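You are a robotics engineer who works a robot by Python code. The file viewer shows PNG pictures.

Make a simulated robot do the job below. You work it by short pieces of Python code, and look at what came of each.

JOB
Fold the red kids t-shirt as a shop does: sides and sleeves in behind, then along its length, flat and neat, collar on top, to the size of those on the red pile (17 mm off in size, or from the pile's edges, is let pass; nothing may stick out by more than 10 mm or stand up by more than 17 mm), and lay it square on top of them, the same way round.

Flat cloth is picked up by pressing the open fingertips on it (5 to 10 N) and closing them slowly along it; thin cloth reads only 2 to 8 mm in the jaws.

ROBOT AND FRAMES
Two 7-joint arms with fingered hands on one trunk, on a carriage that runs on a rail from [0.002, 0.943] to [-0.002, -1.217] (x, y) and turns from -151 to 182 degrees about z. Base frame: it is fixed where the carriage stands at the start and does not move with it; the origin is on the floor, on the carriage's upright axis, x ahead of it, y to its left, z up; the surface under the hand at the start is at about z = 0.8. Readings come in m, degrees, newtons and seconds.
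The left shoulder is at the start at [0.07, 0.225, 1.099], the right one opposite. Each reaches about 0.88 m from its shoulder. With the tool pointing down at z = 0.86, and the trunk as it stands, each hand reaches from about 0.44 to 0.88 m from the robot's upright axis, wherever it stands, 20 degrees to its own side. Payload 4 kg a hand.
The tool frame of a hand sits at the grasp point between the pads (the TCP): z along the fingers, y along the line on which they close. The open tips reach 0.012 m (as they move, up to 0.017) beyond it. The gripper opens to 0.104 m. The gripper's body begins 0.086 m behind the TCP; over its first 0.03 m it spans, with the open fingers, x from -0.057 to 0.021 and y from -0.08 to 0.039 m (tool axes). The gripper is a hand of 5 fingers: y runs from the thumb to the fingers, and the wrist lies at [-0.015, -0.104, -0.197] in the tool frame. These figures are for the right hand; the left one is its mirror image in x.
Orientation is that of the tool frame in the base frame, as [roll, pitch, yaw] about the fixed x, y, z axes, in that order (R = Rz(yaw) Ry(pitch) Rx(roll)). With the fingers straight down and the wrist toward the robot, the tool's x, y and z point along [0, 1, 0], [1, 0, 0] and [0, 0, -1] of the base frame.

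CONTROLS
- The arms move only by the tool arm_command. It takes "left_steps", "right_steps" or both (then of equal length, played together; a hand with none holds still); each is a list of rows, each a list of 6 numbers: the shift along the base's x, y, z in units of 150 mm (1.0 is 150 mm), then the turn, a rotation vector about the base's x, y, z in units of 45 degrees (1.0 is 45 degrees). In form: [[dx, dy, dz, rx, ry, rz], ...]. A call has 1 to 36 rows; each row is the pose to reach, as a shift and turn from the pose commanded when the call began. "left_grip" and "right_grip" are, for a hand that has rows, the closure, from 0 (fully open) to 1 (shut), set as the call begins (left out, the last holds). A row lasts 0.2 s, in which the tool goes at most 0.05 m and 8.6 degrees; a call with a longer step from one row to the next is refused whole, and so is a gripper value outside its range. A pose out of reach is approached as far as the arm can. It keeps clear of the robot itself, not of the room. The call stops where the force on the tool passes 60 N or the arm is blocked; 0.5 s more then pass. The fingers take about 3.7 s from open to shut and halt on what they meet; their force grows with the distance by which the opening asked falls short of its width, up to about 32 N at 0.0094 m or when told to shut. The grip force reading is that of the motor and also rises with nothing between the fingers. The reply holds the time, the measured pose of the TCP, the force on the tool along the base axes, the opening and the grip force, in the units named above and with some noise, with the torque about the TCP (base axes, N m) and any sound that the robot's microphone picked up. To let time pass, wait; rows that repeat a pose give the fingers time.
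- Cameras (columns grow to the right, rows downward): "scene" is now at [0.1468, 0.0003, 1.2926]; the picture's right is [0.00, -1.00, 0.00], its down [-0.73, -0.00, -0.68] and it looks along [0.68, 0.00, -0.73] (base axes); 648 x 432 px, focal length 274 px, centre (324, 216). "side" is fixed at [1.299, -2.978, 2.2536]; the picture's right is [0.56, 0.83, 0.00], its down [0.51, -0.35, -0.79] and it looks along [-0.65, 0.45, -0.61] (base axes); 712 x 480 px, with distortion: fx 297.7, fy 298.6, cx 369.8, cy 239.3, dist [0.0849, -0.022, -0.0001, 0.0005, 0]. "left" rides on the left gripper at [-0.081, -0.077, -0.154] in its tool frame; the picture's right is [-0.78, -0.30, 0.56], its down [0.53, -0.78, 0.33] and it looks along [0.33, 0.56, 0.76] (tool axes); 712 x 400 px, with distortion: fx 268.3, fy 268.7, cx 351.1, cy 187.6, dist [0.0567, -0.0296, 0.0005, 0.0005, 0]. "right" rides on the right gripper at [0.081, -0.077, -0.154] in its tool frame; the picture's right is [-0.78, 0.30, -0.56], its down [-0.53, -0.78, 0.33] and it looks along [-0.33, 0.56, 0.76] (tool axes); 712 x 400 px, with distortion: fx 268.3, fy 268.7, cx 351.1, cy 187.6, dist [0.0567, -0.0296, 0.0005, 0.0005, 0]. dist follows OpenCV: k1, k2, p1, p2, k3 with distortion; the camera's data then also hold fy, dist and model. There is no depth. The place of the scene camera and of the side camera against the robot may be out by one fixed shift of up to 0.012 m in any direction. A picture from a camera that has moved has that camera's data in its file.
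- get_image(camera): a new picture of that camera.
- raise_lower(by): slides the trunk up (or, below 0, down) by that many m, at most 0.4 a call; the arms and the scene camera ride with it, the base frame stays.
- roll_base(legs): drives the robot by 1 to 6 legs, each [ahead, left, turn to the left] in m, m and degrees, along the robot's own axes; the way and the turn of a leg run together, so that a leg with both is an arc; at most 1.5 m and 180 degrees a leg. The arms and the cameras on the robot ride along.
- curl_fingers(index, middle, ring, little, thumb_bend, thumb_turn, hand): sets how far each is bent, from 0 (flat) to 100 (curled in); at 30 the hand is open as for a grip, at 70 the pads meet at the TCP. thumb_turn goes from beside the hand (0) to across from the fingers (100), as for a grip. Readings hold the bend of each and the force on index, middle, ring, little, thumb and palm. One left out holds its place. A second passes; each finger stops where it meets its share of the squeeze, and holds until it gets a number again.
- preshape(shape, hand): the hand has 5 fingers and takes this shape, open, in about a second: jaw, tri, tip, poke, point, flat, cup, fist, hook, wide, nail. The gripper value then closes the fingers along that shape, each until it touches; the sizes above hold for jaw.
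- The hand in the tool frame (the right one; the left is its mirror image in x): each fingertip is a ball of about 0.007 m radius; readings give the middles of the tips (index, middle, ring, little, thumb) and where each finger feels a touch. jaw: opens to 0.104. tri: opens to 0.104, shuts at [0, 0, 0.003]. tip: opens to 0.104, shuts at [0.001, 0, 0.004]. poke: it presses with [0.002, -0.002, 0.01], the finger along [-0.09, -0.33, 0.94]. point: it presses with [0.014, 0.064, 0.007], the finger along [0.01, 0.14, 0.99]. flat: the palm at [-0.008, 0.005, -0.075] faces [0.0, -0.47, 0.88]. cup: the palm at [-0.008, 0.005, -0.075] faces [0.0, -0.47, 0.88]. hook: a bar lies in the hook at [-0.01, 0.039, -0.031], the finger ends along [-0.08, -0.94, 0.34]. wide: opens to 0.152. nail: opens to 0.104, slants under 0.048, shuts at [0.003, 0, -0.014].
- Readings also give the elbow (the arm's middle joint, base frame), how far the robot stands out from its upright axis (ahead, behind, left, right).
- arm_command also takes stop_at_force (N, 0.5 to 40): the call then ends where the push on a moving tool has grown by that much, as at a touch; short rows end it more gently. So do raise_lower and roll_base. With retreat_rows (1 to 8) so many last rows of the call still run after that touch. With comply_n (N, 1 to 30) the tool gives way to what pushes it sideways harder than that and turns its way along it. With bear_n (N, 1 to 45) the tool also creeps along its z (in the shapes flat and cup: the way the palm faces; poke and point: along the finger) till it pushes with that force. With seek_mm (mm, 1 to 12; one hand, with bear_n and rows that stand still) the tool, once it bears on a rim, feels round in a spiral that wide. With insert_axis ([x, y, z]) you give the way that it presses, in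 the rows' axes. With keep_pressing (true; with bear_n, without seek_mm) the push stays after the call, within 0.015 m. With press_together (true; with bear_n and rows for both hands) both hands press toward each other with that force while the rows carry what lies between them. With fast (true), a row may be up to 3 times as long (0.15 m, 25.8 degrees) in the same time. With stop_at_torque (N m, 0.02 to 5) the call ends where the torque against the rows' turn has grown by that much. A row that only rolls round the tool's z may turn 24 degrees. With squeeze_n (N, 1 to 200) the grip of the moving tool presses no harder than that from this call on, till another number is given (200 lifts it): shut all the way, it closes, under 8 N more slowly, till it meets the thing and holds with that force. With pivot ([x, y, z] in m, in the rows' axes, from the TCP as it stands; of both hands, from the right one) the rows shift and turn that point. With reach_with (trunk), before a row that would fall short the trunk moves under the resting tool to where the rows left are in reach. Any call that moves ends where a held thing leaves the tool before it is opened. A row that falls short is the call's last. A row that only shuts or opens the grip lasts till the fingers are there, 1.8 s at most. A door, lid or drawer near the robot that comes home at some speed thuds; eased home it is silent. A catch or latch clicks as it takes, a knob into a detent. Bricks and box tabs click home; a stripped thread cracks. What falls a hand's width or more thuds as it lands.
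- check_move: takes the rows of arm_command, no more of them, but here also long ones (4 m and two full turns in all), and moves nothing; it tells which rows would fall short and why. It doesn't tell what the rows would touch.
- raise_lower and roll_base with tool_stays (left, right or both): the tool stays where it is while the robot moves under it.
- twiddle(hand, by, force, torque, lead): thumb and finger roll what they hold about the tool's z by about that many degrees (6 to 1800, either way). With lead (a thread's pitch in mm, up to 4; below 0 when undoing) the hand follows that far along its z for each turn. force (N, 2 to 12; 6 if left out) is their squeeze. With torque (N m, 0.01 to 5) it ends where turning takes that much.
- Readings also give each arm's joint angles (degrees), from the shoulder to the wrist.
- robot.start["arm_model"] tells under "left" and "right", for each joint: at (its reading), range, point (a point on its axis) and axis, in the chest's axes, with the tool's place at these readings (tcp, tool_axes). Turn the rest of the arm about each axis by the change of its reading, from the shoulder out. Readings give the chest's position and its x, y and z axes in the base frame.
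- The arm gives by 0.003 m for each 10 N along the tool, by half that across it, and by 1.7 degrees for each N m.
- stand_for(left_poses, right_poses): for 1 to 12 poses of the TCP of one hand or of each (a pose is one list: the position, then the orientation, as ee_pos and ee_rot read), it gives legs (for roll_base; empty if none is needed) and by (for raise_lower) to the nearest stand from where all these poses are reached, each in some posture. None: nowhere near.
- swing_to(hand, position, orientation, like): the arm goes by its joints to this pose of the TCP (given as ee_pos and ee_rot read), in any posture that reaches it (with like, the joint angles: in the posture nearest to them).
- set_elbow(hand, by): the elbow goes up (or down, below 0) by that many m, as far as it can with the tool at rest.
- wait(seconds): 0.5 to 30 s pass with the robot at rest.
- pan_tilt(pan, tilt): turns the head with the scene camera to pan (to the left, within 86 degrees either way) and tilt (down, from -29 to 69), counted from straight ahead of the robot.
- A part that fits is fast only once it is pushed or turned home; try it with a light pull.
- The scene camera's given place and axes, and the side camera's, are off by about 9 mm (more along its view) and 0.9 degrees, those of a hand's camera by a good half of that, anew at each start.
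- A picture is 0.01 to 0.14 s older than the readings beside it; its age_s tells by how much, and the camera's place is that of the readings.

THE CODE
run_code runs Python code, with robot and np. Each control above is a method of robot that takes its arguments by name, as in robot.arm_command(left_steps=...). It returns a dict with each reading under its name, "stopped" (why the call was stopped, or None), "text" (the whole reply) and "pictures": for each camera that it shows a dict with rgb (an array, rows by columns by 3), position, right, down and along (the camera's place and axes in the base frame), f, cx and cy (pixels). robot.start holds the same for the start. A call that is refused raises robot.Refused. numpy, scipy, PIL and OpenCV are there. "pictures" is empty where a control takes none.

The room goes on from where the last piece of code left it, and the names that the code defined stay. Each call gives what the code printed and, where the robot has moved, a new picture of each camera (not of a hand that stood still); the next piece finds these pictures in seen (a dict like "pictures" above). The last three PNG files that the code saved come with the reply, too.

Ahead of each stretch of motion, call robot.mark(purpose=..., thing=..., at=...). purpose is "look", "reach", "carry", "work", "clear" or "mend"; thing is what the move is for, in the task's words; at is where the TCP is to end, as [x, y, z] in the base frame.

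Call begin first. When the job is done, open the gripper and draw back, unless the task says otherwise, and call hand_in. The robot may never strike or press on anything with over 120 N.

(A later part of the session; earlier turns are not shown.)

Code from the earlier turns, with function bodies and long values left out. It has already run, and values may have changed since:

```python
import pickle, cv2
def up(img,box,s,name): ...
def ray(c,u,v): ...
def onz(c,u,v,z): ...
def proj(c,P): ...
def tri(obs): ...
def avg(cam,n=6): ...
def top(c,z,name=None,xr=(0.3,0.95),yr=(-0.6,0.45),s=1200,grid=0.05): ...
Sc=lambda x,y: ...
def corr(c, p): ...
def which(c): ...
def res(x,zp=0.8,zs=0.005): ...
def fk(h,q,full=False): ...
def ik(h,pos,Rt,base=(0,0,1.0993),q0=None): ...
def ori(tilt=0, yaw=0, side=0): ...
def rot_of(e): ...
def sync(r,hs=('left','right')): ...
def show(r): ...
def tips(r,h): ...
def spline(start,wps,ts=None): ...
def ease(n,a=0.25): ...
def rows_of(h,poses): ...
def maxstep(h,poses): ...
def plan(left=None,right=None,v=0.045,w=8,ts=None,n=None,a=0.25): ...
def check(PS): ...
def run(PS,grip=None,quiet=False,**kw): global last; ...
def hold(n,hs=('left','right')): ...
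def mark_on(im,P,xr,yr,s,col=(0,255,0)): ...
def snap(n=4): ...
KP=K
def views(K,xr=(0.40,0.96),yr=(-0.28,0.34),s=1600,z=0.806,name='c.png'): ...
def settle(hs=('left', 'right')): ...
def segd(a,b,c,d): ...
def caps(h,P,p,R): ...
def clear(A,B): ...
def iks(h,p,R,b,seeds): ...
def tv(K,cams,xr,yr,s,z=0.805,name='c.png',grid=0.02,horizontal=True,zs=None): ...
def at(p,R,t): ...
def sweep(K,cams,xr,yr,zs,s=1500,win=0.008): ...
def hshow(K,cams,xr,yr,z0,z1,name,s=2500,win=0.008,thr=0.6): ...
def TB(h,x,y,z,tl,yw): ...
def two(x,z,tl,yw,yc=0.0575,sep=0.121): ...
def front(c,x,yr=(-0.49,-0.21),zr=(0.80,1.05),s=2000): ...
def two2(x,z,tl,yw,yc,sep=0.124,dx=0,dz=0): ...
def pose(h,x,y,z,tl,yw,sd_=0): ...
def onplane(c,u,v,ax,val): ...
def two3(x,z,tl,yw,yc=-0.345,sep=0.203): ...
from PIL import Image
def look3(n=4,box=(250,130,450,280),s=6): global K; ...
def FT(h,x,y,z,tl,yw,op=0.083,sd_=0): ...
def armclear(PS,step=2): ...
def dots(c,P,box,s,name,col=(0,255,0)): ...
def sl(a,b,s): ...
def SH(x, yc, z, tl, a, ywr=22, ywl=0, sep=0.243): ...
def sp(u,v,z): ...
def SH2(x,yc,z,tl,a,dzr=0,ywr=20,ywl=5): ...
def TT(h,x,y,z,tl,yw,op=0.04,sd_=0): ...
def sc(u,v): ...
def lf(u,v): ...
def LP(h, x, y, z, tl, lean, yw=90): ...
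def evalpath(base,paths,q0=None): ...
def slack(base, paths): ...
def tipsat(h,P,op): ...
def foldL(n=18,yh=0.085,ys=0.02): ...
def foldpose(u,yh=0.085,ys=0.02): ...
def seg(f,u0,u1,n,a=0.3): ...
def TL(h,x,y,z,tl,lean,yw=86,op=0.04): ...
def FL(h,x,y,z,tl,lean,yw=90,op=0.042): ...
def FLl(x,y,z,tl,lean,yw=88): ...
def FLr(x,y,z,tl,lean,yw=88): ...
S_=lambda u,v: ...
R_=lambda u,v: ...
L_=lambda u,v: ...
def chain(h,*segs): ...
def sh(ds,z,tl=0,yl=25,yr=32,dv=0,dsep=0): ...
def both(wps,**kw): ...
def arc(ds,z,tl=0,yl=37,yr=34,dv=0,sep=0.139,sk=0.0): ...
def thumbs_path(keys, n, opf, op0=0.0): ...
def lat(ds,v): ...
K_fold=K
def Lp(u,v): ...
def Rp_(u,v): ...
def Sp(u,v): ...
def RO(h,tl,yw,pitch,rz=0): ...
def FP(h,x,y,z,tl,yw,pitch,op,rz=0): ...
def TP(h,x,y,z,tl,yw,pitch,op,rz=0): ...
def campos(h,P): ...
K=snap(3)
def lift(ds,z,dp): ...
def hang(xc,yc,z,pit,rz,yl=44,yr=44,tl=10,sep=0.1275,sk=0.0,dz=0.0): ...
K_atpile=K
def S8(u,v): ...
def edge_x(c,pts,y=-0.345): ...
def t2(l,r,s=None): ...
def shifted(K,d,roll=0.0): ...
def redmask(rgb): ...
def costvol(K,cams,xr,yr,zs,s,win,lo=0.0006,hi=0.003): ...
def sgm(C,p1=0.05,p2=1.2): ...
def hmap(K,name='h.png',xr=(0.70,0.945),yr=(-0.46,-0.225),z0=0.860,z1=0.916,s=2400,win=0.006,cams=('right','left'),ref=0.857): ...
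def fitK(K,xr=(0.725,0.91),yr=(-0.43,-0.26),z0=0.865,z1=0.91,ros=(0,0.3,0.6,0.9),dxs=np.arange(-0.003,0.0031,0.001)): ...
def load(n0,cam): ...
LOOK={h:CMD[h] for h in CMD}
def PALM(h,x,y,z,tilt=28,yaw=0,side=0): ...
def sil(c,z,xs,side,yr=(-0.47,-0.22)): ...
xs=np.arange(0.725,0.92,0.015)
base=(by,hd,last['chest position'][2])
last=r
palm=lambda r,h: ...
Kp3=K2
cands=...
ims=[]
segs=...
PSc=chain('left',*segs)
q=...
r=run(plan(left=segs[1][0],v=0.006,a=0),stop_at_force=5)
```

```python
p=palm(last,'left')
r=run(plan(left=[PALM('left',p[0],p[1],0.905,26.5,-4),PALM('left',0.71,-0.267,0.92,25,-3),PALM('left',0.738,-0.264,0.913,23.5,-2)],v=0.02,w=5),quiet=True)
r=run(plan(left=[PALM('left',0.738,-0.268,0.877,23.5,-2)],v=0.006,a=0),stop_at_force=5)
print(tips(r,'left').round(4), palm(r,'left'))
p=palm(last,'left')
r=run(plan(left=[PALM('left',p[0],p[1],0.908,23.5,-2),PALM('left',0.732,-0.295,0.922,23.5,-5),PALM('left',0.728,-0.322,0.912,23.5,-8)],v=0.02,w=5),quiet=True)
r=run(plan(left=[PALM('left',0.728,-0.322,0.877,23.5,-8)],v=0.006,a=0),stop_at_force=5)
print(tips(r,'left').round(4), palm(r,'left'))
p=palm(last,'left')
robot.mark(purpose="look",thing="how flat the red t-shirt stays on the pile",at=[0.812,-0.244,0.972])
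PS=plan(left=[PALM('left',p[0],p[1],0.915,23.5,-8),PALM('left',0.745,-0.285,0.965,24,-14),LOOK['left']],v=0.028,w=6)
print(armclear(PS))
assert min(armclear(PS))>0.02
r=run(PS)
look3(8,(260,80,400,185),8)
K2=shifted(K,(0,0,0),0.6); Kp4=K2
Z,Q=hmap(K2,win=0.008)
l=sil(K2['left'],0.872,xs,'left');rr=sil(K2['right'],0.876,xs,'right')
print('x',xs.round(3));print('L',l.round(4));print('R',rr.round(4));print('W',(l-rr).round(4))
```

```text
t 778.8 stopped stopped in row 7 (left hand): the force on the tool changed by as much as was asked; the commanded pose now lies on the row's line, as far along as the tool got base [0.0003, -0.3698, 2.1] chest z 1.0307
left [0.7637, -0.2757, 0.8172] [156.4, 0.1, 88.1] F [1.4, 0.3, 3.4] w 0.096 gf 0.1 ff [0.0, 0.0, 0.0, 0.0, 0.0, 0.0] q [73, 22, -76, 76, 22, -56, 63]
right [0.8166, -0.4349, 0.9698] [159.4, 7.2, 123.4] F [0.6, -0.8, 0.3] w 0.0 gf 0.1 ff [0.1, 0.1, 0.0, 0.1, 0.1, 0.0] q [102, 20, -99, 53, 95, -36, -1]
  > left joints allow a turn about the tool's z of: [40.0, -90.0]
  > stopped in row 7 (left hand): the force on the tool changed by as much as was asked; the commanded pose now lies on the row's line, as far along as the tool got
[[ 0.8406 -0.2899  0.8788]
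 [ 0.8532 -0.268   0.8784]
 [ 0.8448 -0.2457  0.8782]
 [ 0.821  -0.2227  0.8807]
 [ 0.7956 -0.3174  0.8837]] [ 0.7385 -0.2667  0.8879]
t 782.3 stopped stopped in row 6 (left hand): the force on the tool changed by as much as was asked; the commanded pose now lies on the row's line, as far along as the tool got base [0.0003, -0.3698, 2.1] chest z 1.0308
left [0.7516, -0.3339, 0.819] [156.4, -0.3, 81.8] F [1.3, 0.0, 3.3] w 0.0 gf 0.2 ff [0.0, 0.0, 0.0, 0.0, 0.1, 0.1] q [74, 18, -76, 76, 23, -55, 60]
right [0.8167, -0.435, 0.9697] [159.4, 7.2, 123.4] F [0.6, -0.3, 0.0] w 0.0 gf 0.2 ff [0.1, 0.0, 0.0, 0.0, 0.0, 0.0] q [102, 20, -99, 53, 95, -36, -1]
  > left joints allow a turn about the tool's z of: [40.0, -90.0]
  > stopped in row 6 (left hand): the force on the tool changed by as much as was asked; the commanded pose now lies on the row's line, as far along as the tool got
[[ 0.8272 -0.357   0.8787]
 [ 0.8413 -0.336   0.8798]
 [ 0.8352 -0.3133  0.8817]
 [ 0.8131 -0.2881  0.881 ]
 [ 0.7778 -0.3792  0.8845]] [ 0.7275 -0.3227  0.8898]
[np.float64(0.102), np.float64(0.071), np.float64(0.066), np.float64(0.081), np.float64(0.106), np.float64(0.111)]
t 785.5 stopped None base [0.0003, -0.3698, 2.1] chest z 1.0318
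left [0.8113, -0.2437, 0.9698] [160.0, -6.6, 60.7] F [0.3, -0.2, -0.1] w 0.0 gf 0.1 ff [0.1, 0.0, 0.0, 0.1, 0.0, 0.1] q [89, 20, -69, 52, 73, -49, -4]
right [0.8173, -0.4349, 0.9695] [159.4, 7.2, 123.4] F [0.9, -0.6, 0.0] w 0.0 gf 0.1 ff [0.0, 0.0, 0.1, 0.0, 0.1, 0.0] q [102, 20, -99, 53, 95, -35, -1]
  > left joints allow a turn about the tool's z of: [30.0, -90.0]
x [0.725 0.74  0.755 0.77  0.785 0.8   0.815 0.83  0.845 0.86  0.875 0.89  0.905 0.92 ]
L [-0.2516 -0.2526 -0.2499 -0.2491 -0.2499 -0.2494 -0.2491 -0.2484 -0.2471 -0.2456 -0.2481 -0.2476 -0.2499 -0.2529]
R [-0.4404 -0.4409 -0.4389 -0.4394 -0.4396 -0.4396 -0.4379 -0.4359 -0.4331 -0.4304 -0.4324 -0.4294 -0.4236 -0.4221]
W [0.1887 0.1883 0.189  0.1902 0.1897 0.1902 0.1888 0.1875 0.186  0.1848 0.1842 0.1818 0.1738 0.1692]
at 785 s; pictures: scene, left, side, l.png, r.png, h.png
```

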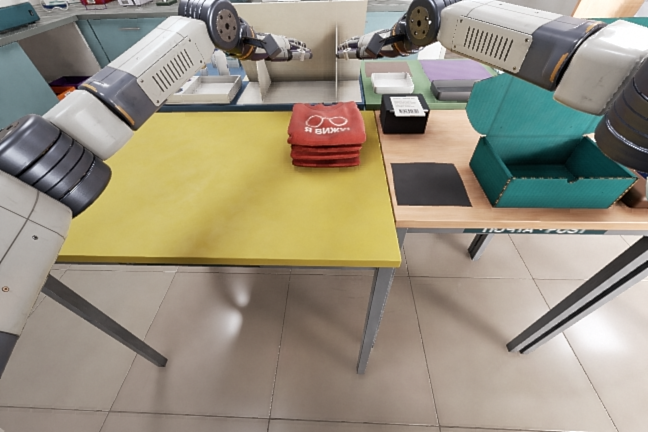

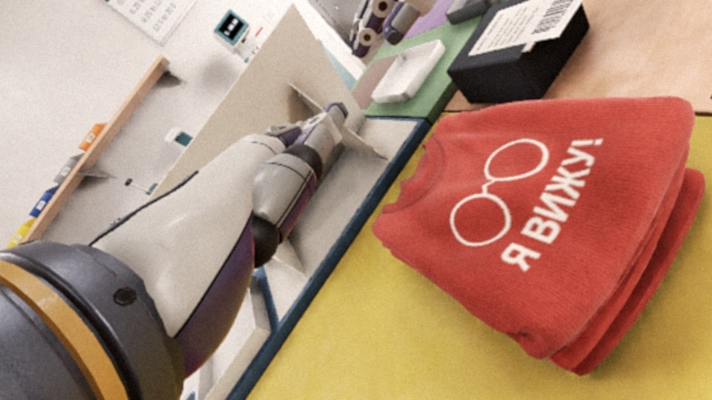

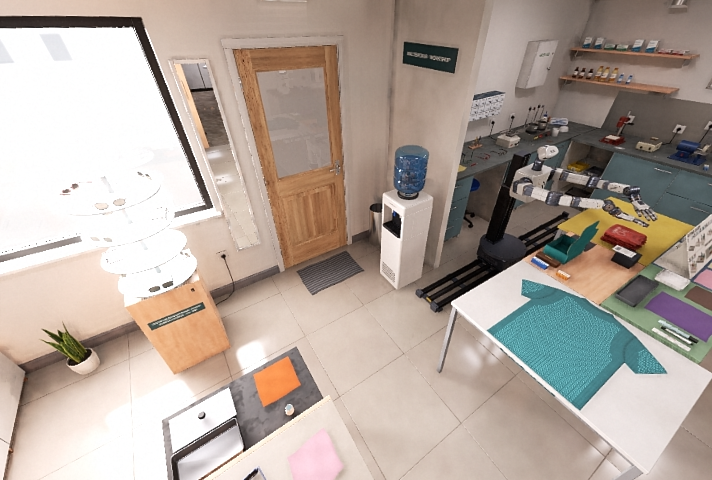

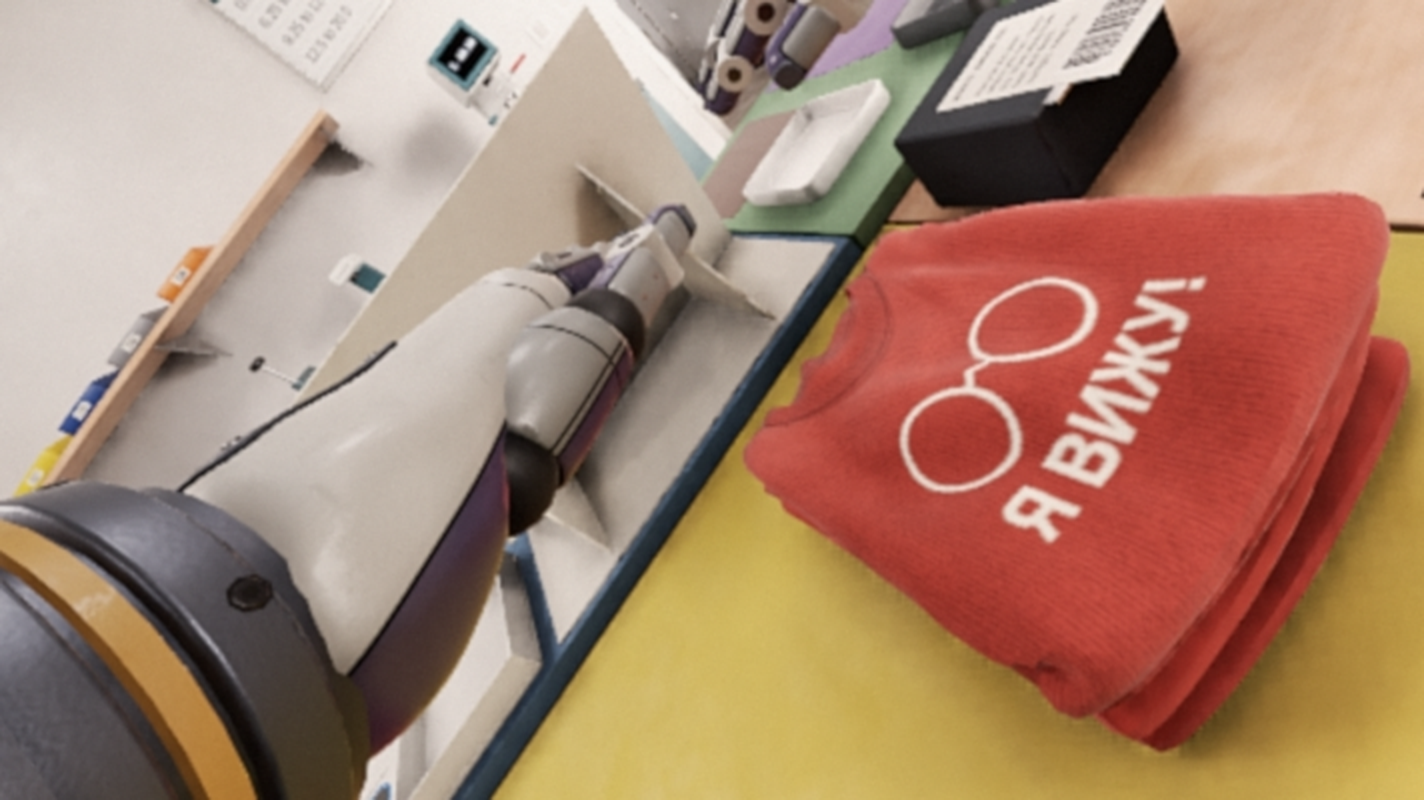

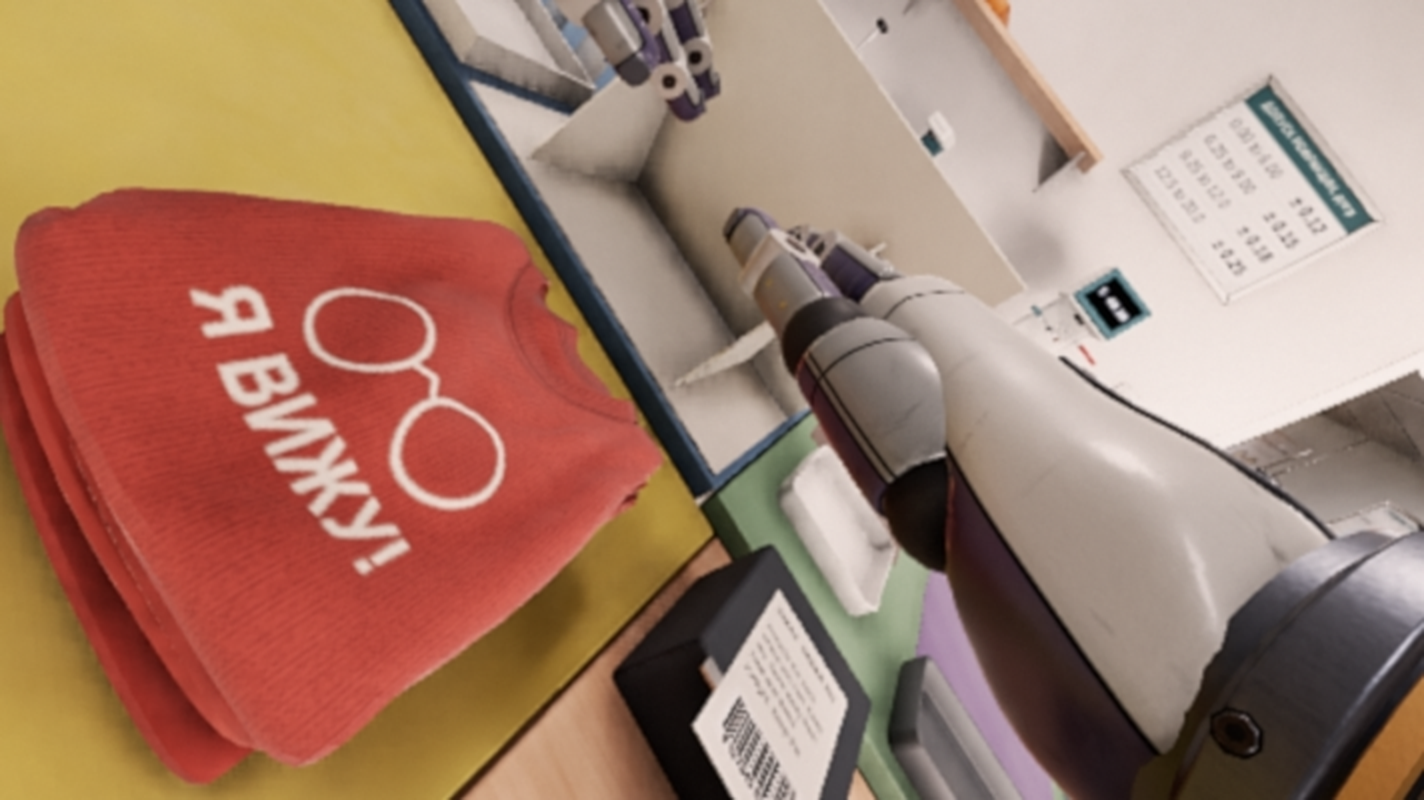

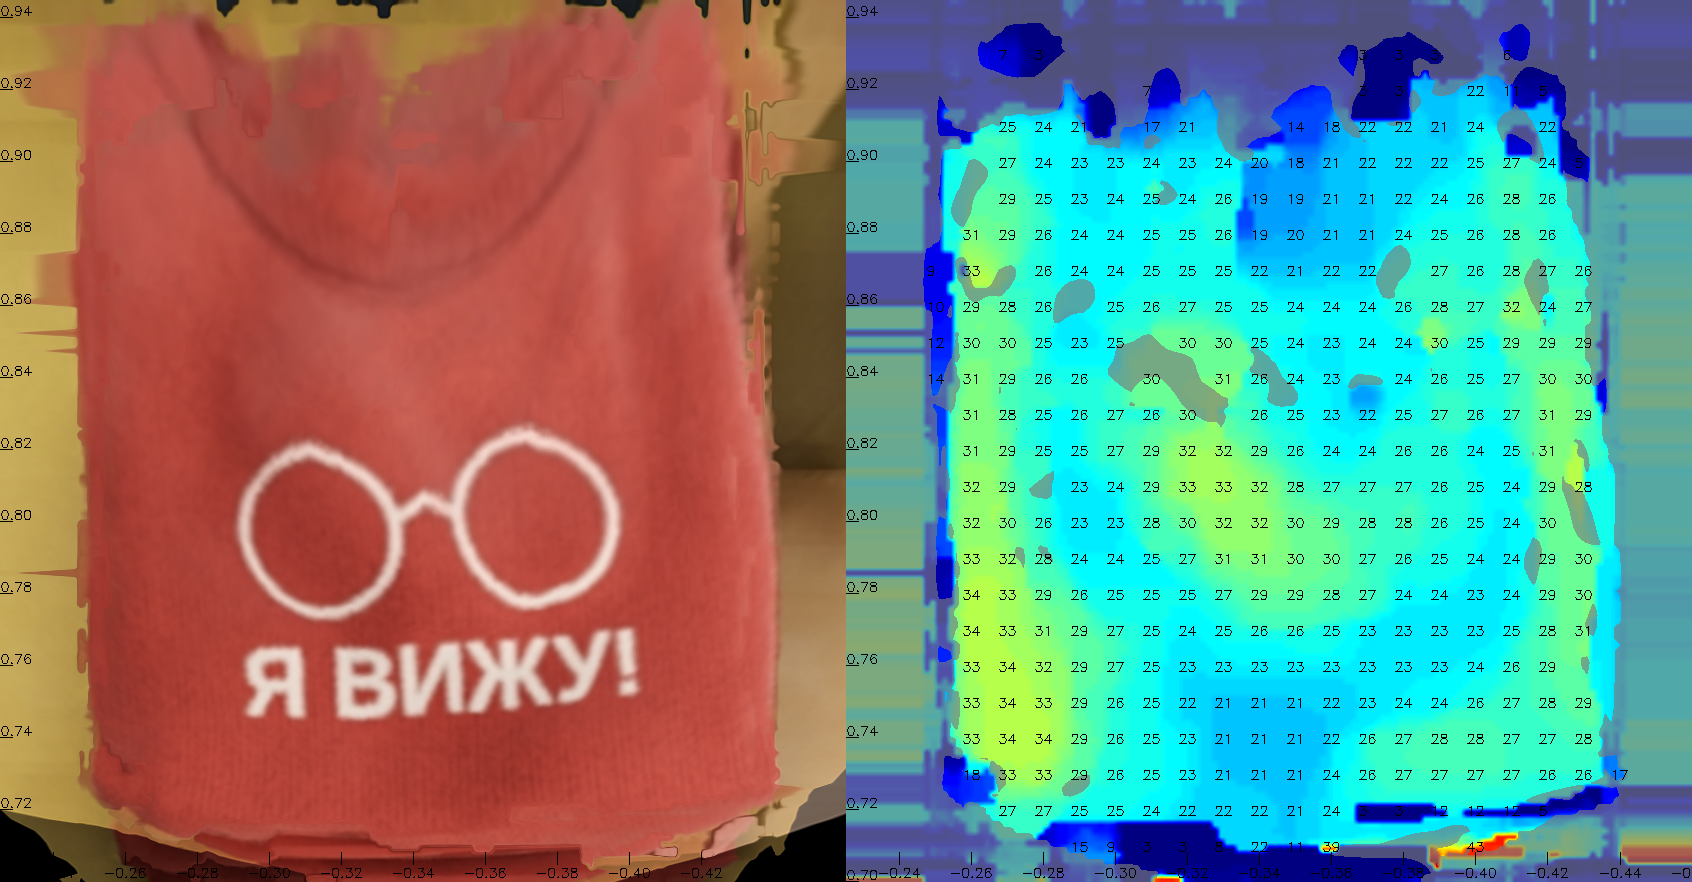

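```python
Wb=[hang(0.74,-0.345,1.01,8,2.0,24,24,sep=0.25),hang(0.60,-0.352,1.04,0,2.0,12,12,sep=0.36)]
PS=both(Wb,v=0.04,w=7); check(PS); print(armclear(PS))
q={h:np.array(last[h+'_joint angles'],float) for h in PS}
for i in range(len(PS['left'])):
    o=[]
    for h in PS:
        q[h],e,PP=ik(h,*PS[h][i],base,q[h]); o.append((np.array(PP)[3].round(2).tolist(),q[h].round().tolist()))
    print(o)
sd=avg('side',10)
up(sd['rgb'],(595,210,665,260),16,'s.png')
```

```text
8 rows: every row is in reach
left fingertips at the last pose, as now bent (base frame): [[0.679, -0.198, 1.073], [0.695, -0.178, 1.073], [0.69, -0.155, 1.077], [0.669, -0.13, 1.082], [0.634, -0.221, 1.093]]
right fingertips at the last pose, as now bent (base frame): [[0.69, -0.499, 1.077], [0.706, -0.519, 1.075], [0.701, -0.542, 1.073], [0.685, -0.569, 1.086], [0.642, -0.482, 1.093]]
[np.float64(0.115), np.float64(0.134), np.float64(0.159), np.float64(0.188), np.float64(0.194)]
[([0.38, -0.02, 1.04], [90.0, 22.0, -69.0, 57.0, 70.0, -50.0, 1.0]), ([0.39, -0.7, 1.11], [104.0, 23.0, -101.0, 57.0, 93.0, -36.0, 5.0])]
[([0.37, 0.0, 1.04], [91.0, 26.0, -70.0, 66.0, 68.0, -55.0, 11.0]), ([0.38, -0.72, 1.13], [109.0, 27.0, -103.0, 66.0, 89.0, -38.0, 15.0])]
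[([0.36, 0.03, 1.05], [92.0, 31.0, -70.0, 74.0, 66.0, -60.0, 19.0]), ([0.36, -0.75, 1.14], [113.0, 32.0, -105.0, 74.0, 86.0, -42.0, 24.0])]
[([0.34, 0.05, 1.06], [94.0, 35.0, -69.0, 82.0, 65.0, -66.0, 26.0]), ([0.34, -0.77, 1.15], [117.0, 36.0, -106.0, 82.0, 84.0, -46.0, 32.0])]
[([0.33, 0.06, 1.06], [95.0, 38.0, -69.0, 89.0, 66.0, -71.0, 32.0]), ([0.32, -0.79, 1.16], [120.0, 40.0, -107.0, 89.0, 83.0, -51.0, 38.0])]
[([0.32, 0.08, 1.07], [96.0, 42.0, -68.0, 96.0, 67.0, -76.0, 37.0]), ([0.3, -0.81, 1.17], [124.0, 44.0, -107.0, 96.0, 83.0, -56.0, 42.0])]
[([0.3, 0.09, 1.07], [97.0, 45.0, -68.0, 101.0, 68.0, -81.0, 41.0]), ([0.29, -0.82, 1.17], [127.0, 47.0, -107.0, 101.0, 83.0, -60.0, 46.0])]
[([0.3, 0.1, 1.07], [98.0, 47.0, -67.0, 103.0, 69.0, -82.0, 43.0]), ([0.28, -0.83, 1.17], [128.0, 49.0, -107.0, 104.0, 84.0, -61.0, 48.0])]
at 785 s; pictures: scene, side, s.png
```

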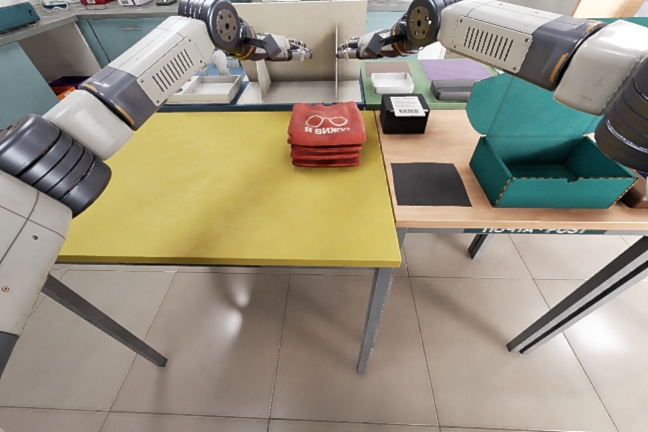

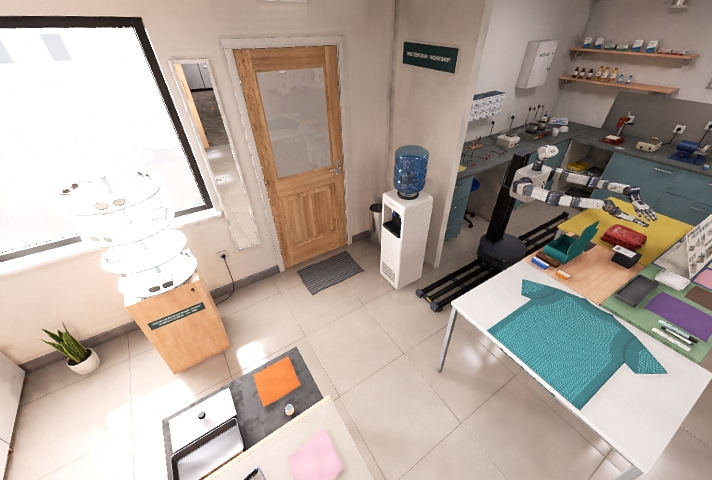

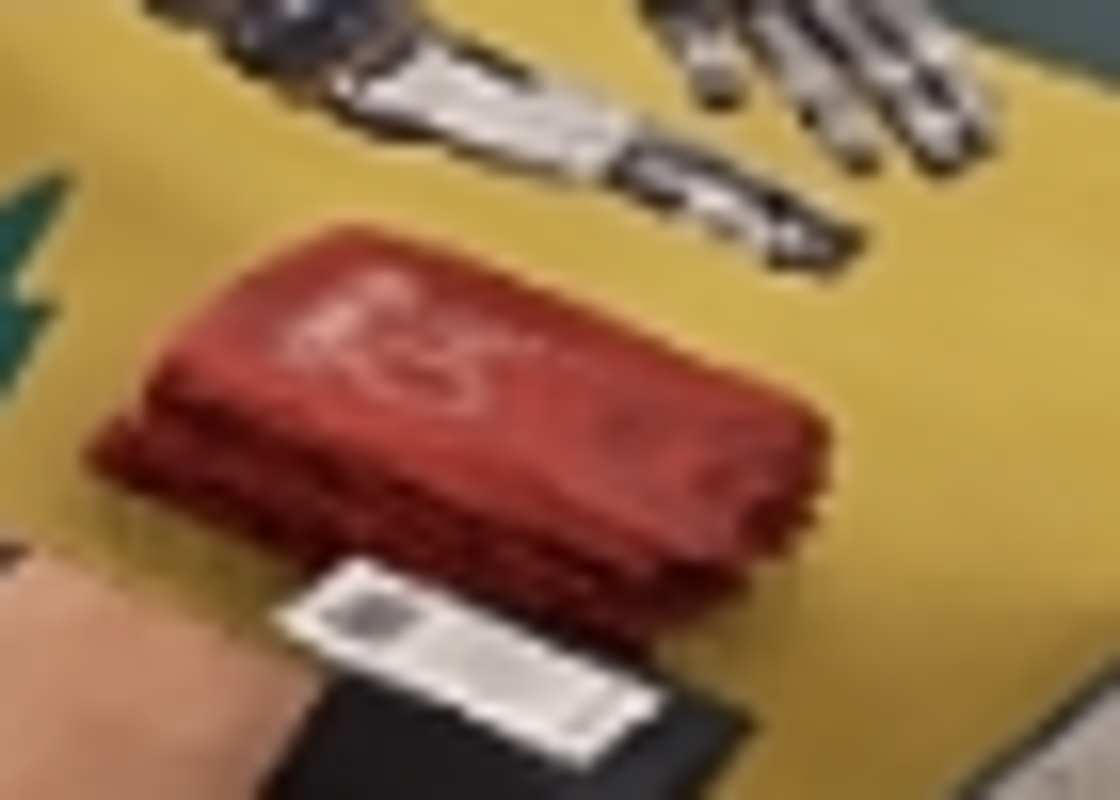

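```python
Wb=[hang(0.74,-0.345,1.005,11,2.0,25,25,sep=0.25),hang(0.62,-0.350,1.03,8,2.0,16,16,sep=0.35)]
PS=both(Wb,v=0.04,w=7)
robot.mark(purpose="clear",thing="folded red t-shirt on the red pile",at=np.round(Wb[-1]['left'][0],3).tolist())
r=run(PS,quiet=True)
r=robot.preshape(shape='jaw',hand='left'); r=robot.preshape(shape='jaw',hand='right'); last=r; show(r)
look3(6,(260,80,400,185),8)
# compare the surroundings with the view from the same stand before the lay-down
a=K_atpile['scene']['rgb'];b=K['scene']['rgb']
Image.fromarray(np.vstack([a,b])).resize((972,1296),Image.LANCZOS).save('c.png')
up(K['scene']['rgb'],(260,80,400,185),8,'a.png')
```

```text
t 789.4 stopped None base [0.0003, -0.3698, 2.1] chest z 1.032
left [0.6131, -0.1742, 1.0279] [163.5, -2.2, 76.1] F [0.4, -0.1, 0.1] w 0.0951 gf 0.0 ff [0.0, 0.1, 0.0, 0.0, 0.1, 0.0] q [95, 49, -69, 106, 64, -73, 40]
right [0.6249, -0.5258, 1.0273] [162.8, 2.4, 108.2] F [0.6, -0.7, -0.1] w 0.0999 gf 0.1 ff [0.0, 0.1, 0.1, 0.0, 0.1, 0.0] q [126, 50, -109, 106, 74, -53, 49]
at 794 s; pictures: scene, right, left, side, r.png, c.png, a.png
```

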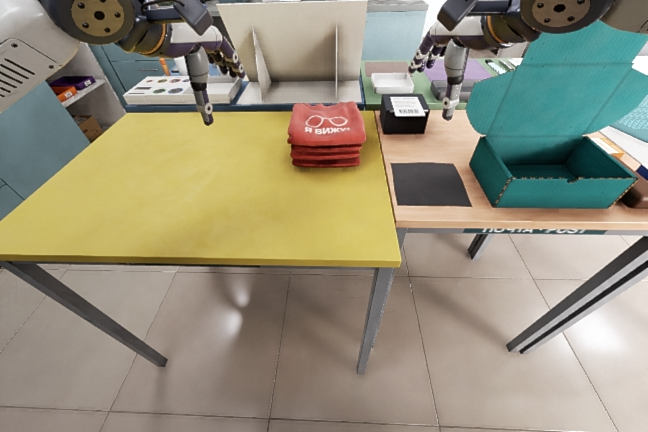

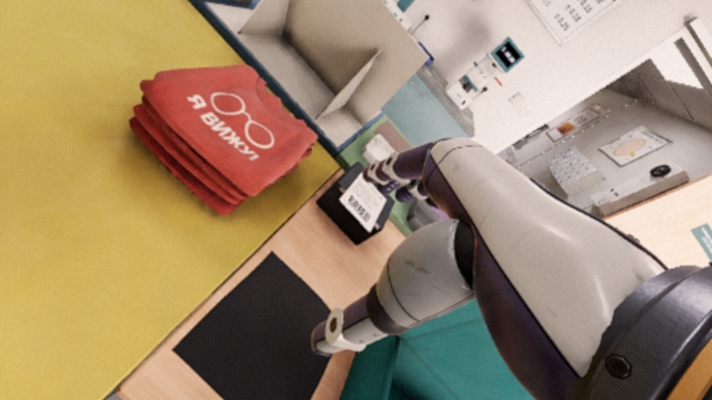

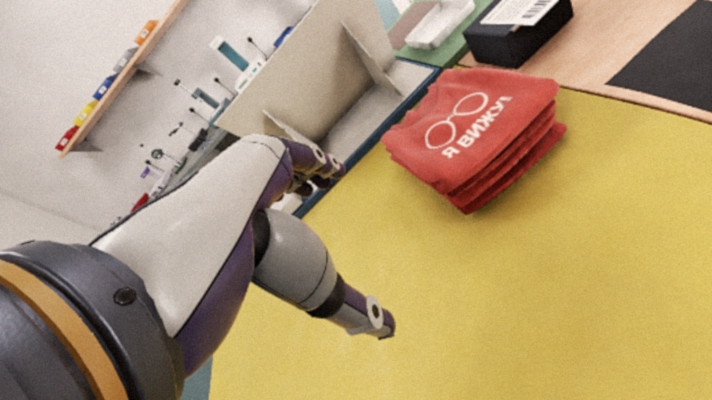

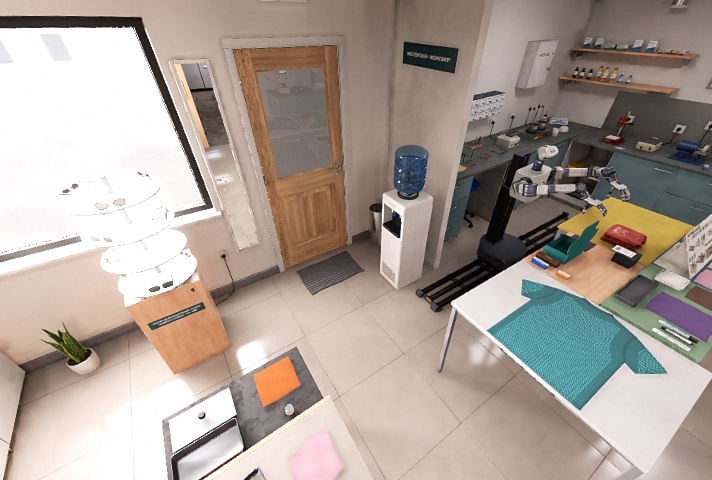

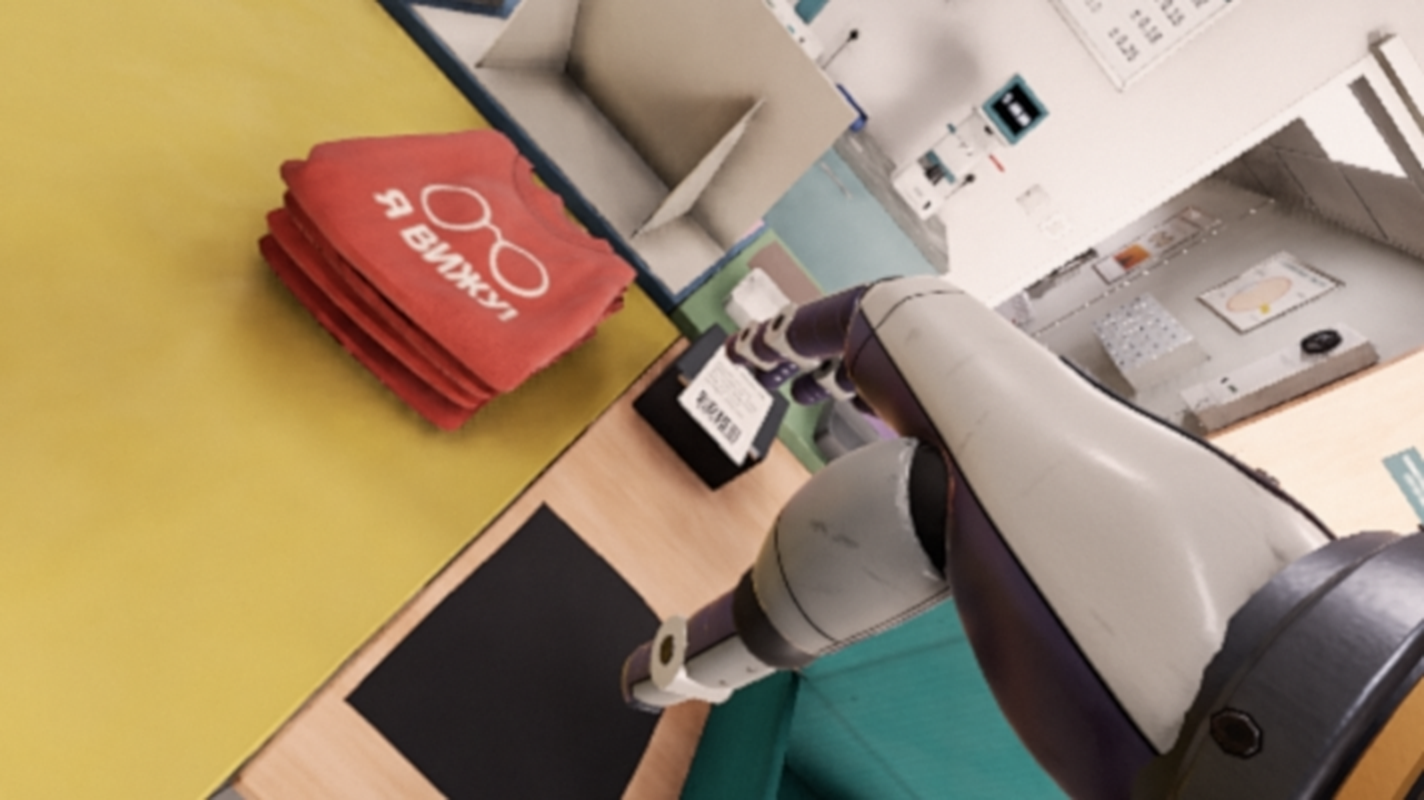

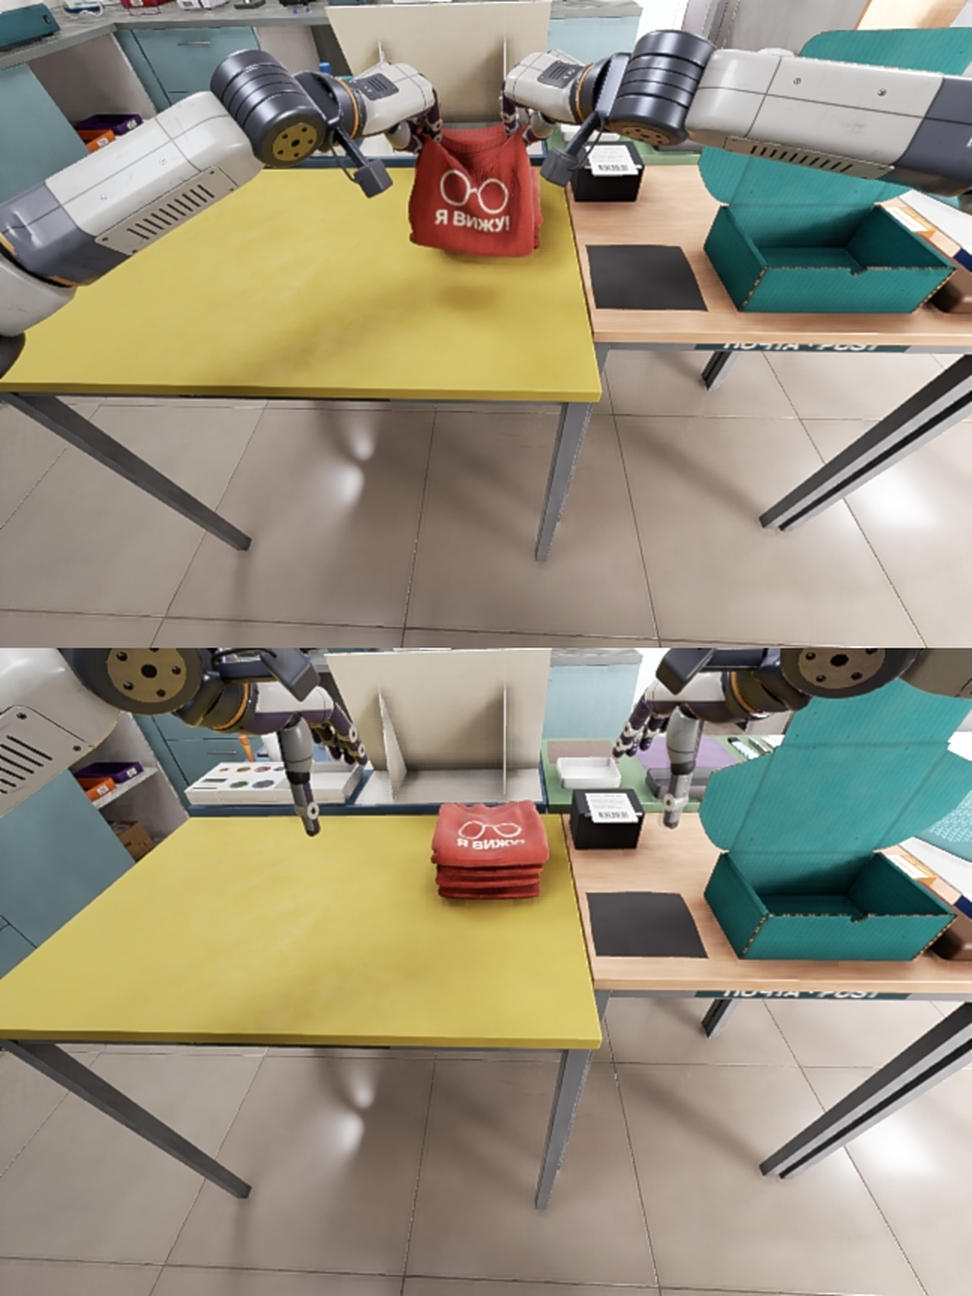

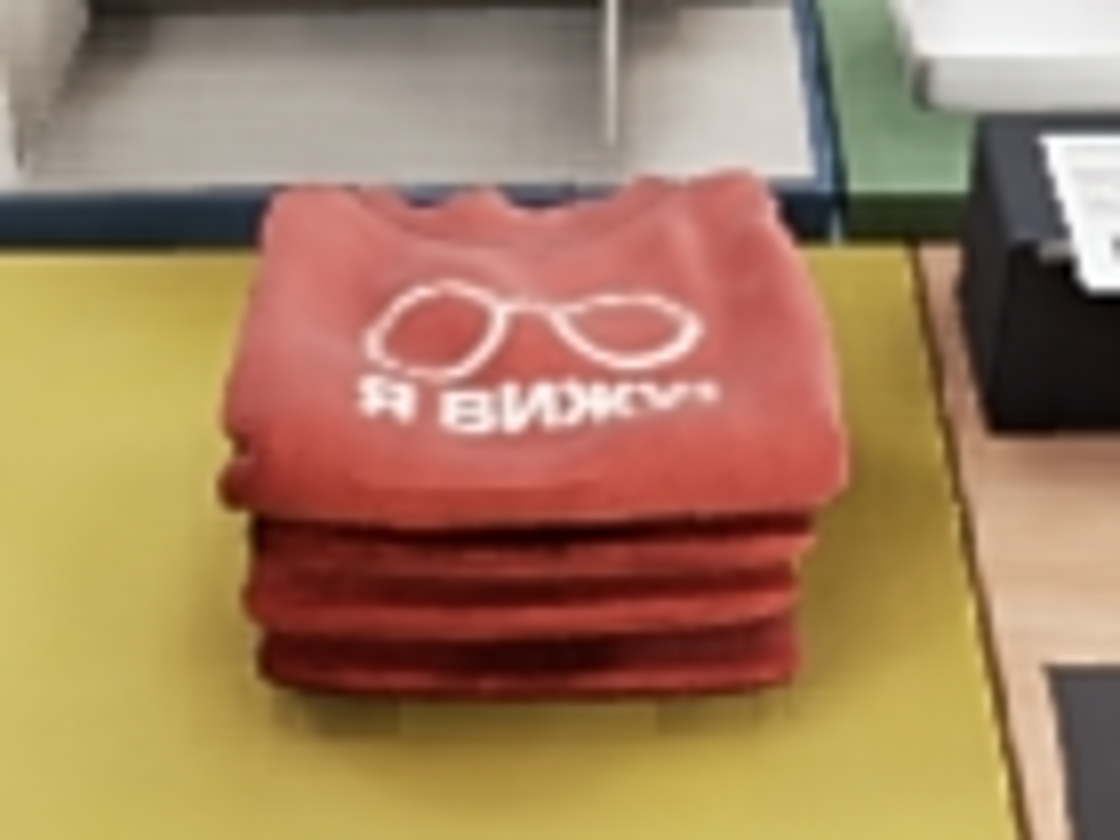

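Request:
hand_in()

```text
Handed in.
```

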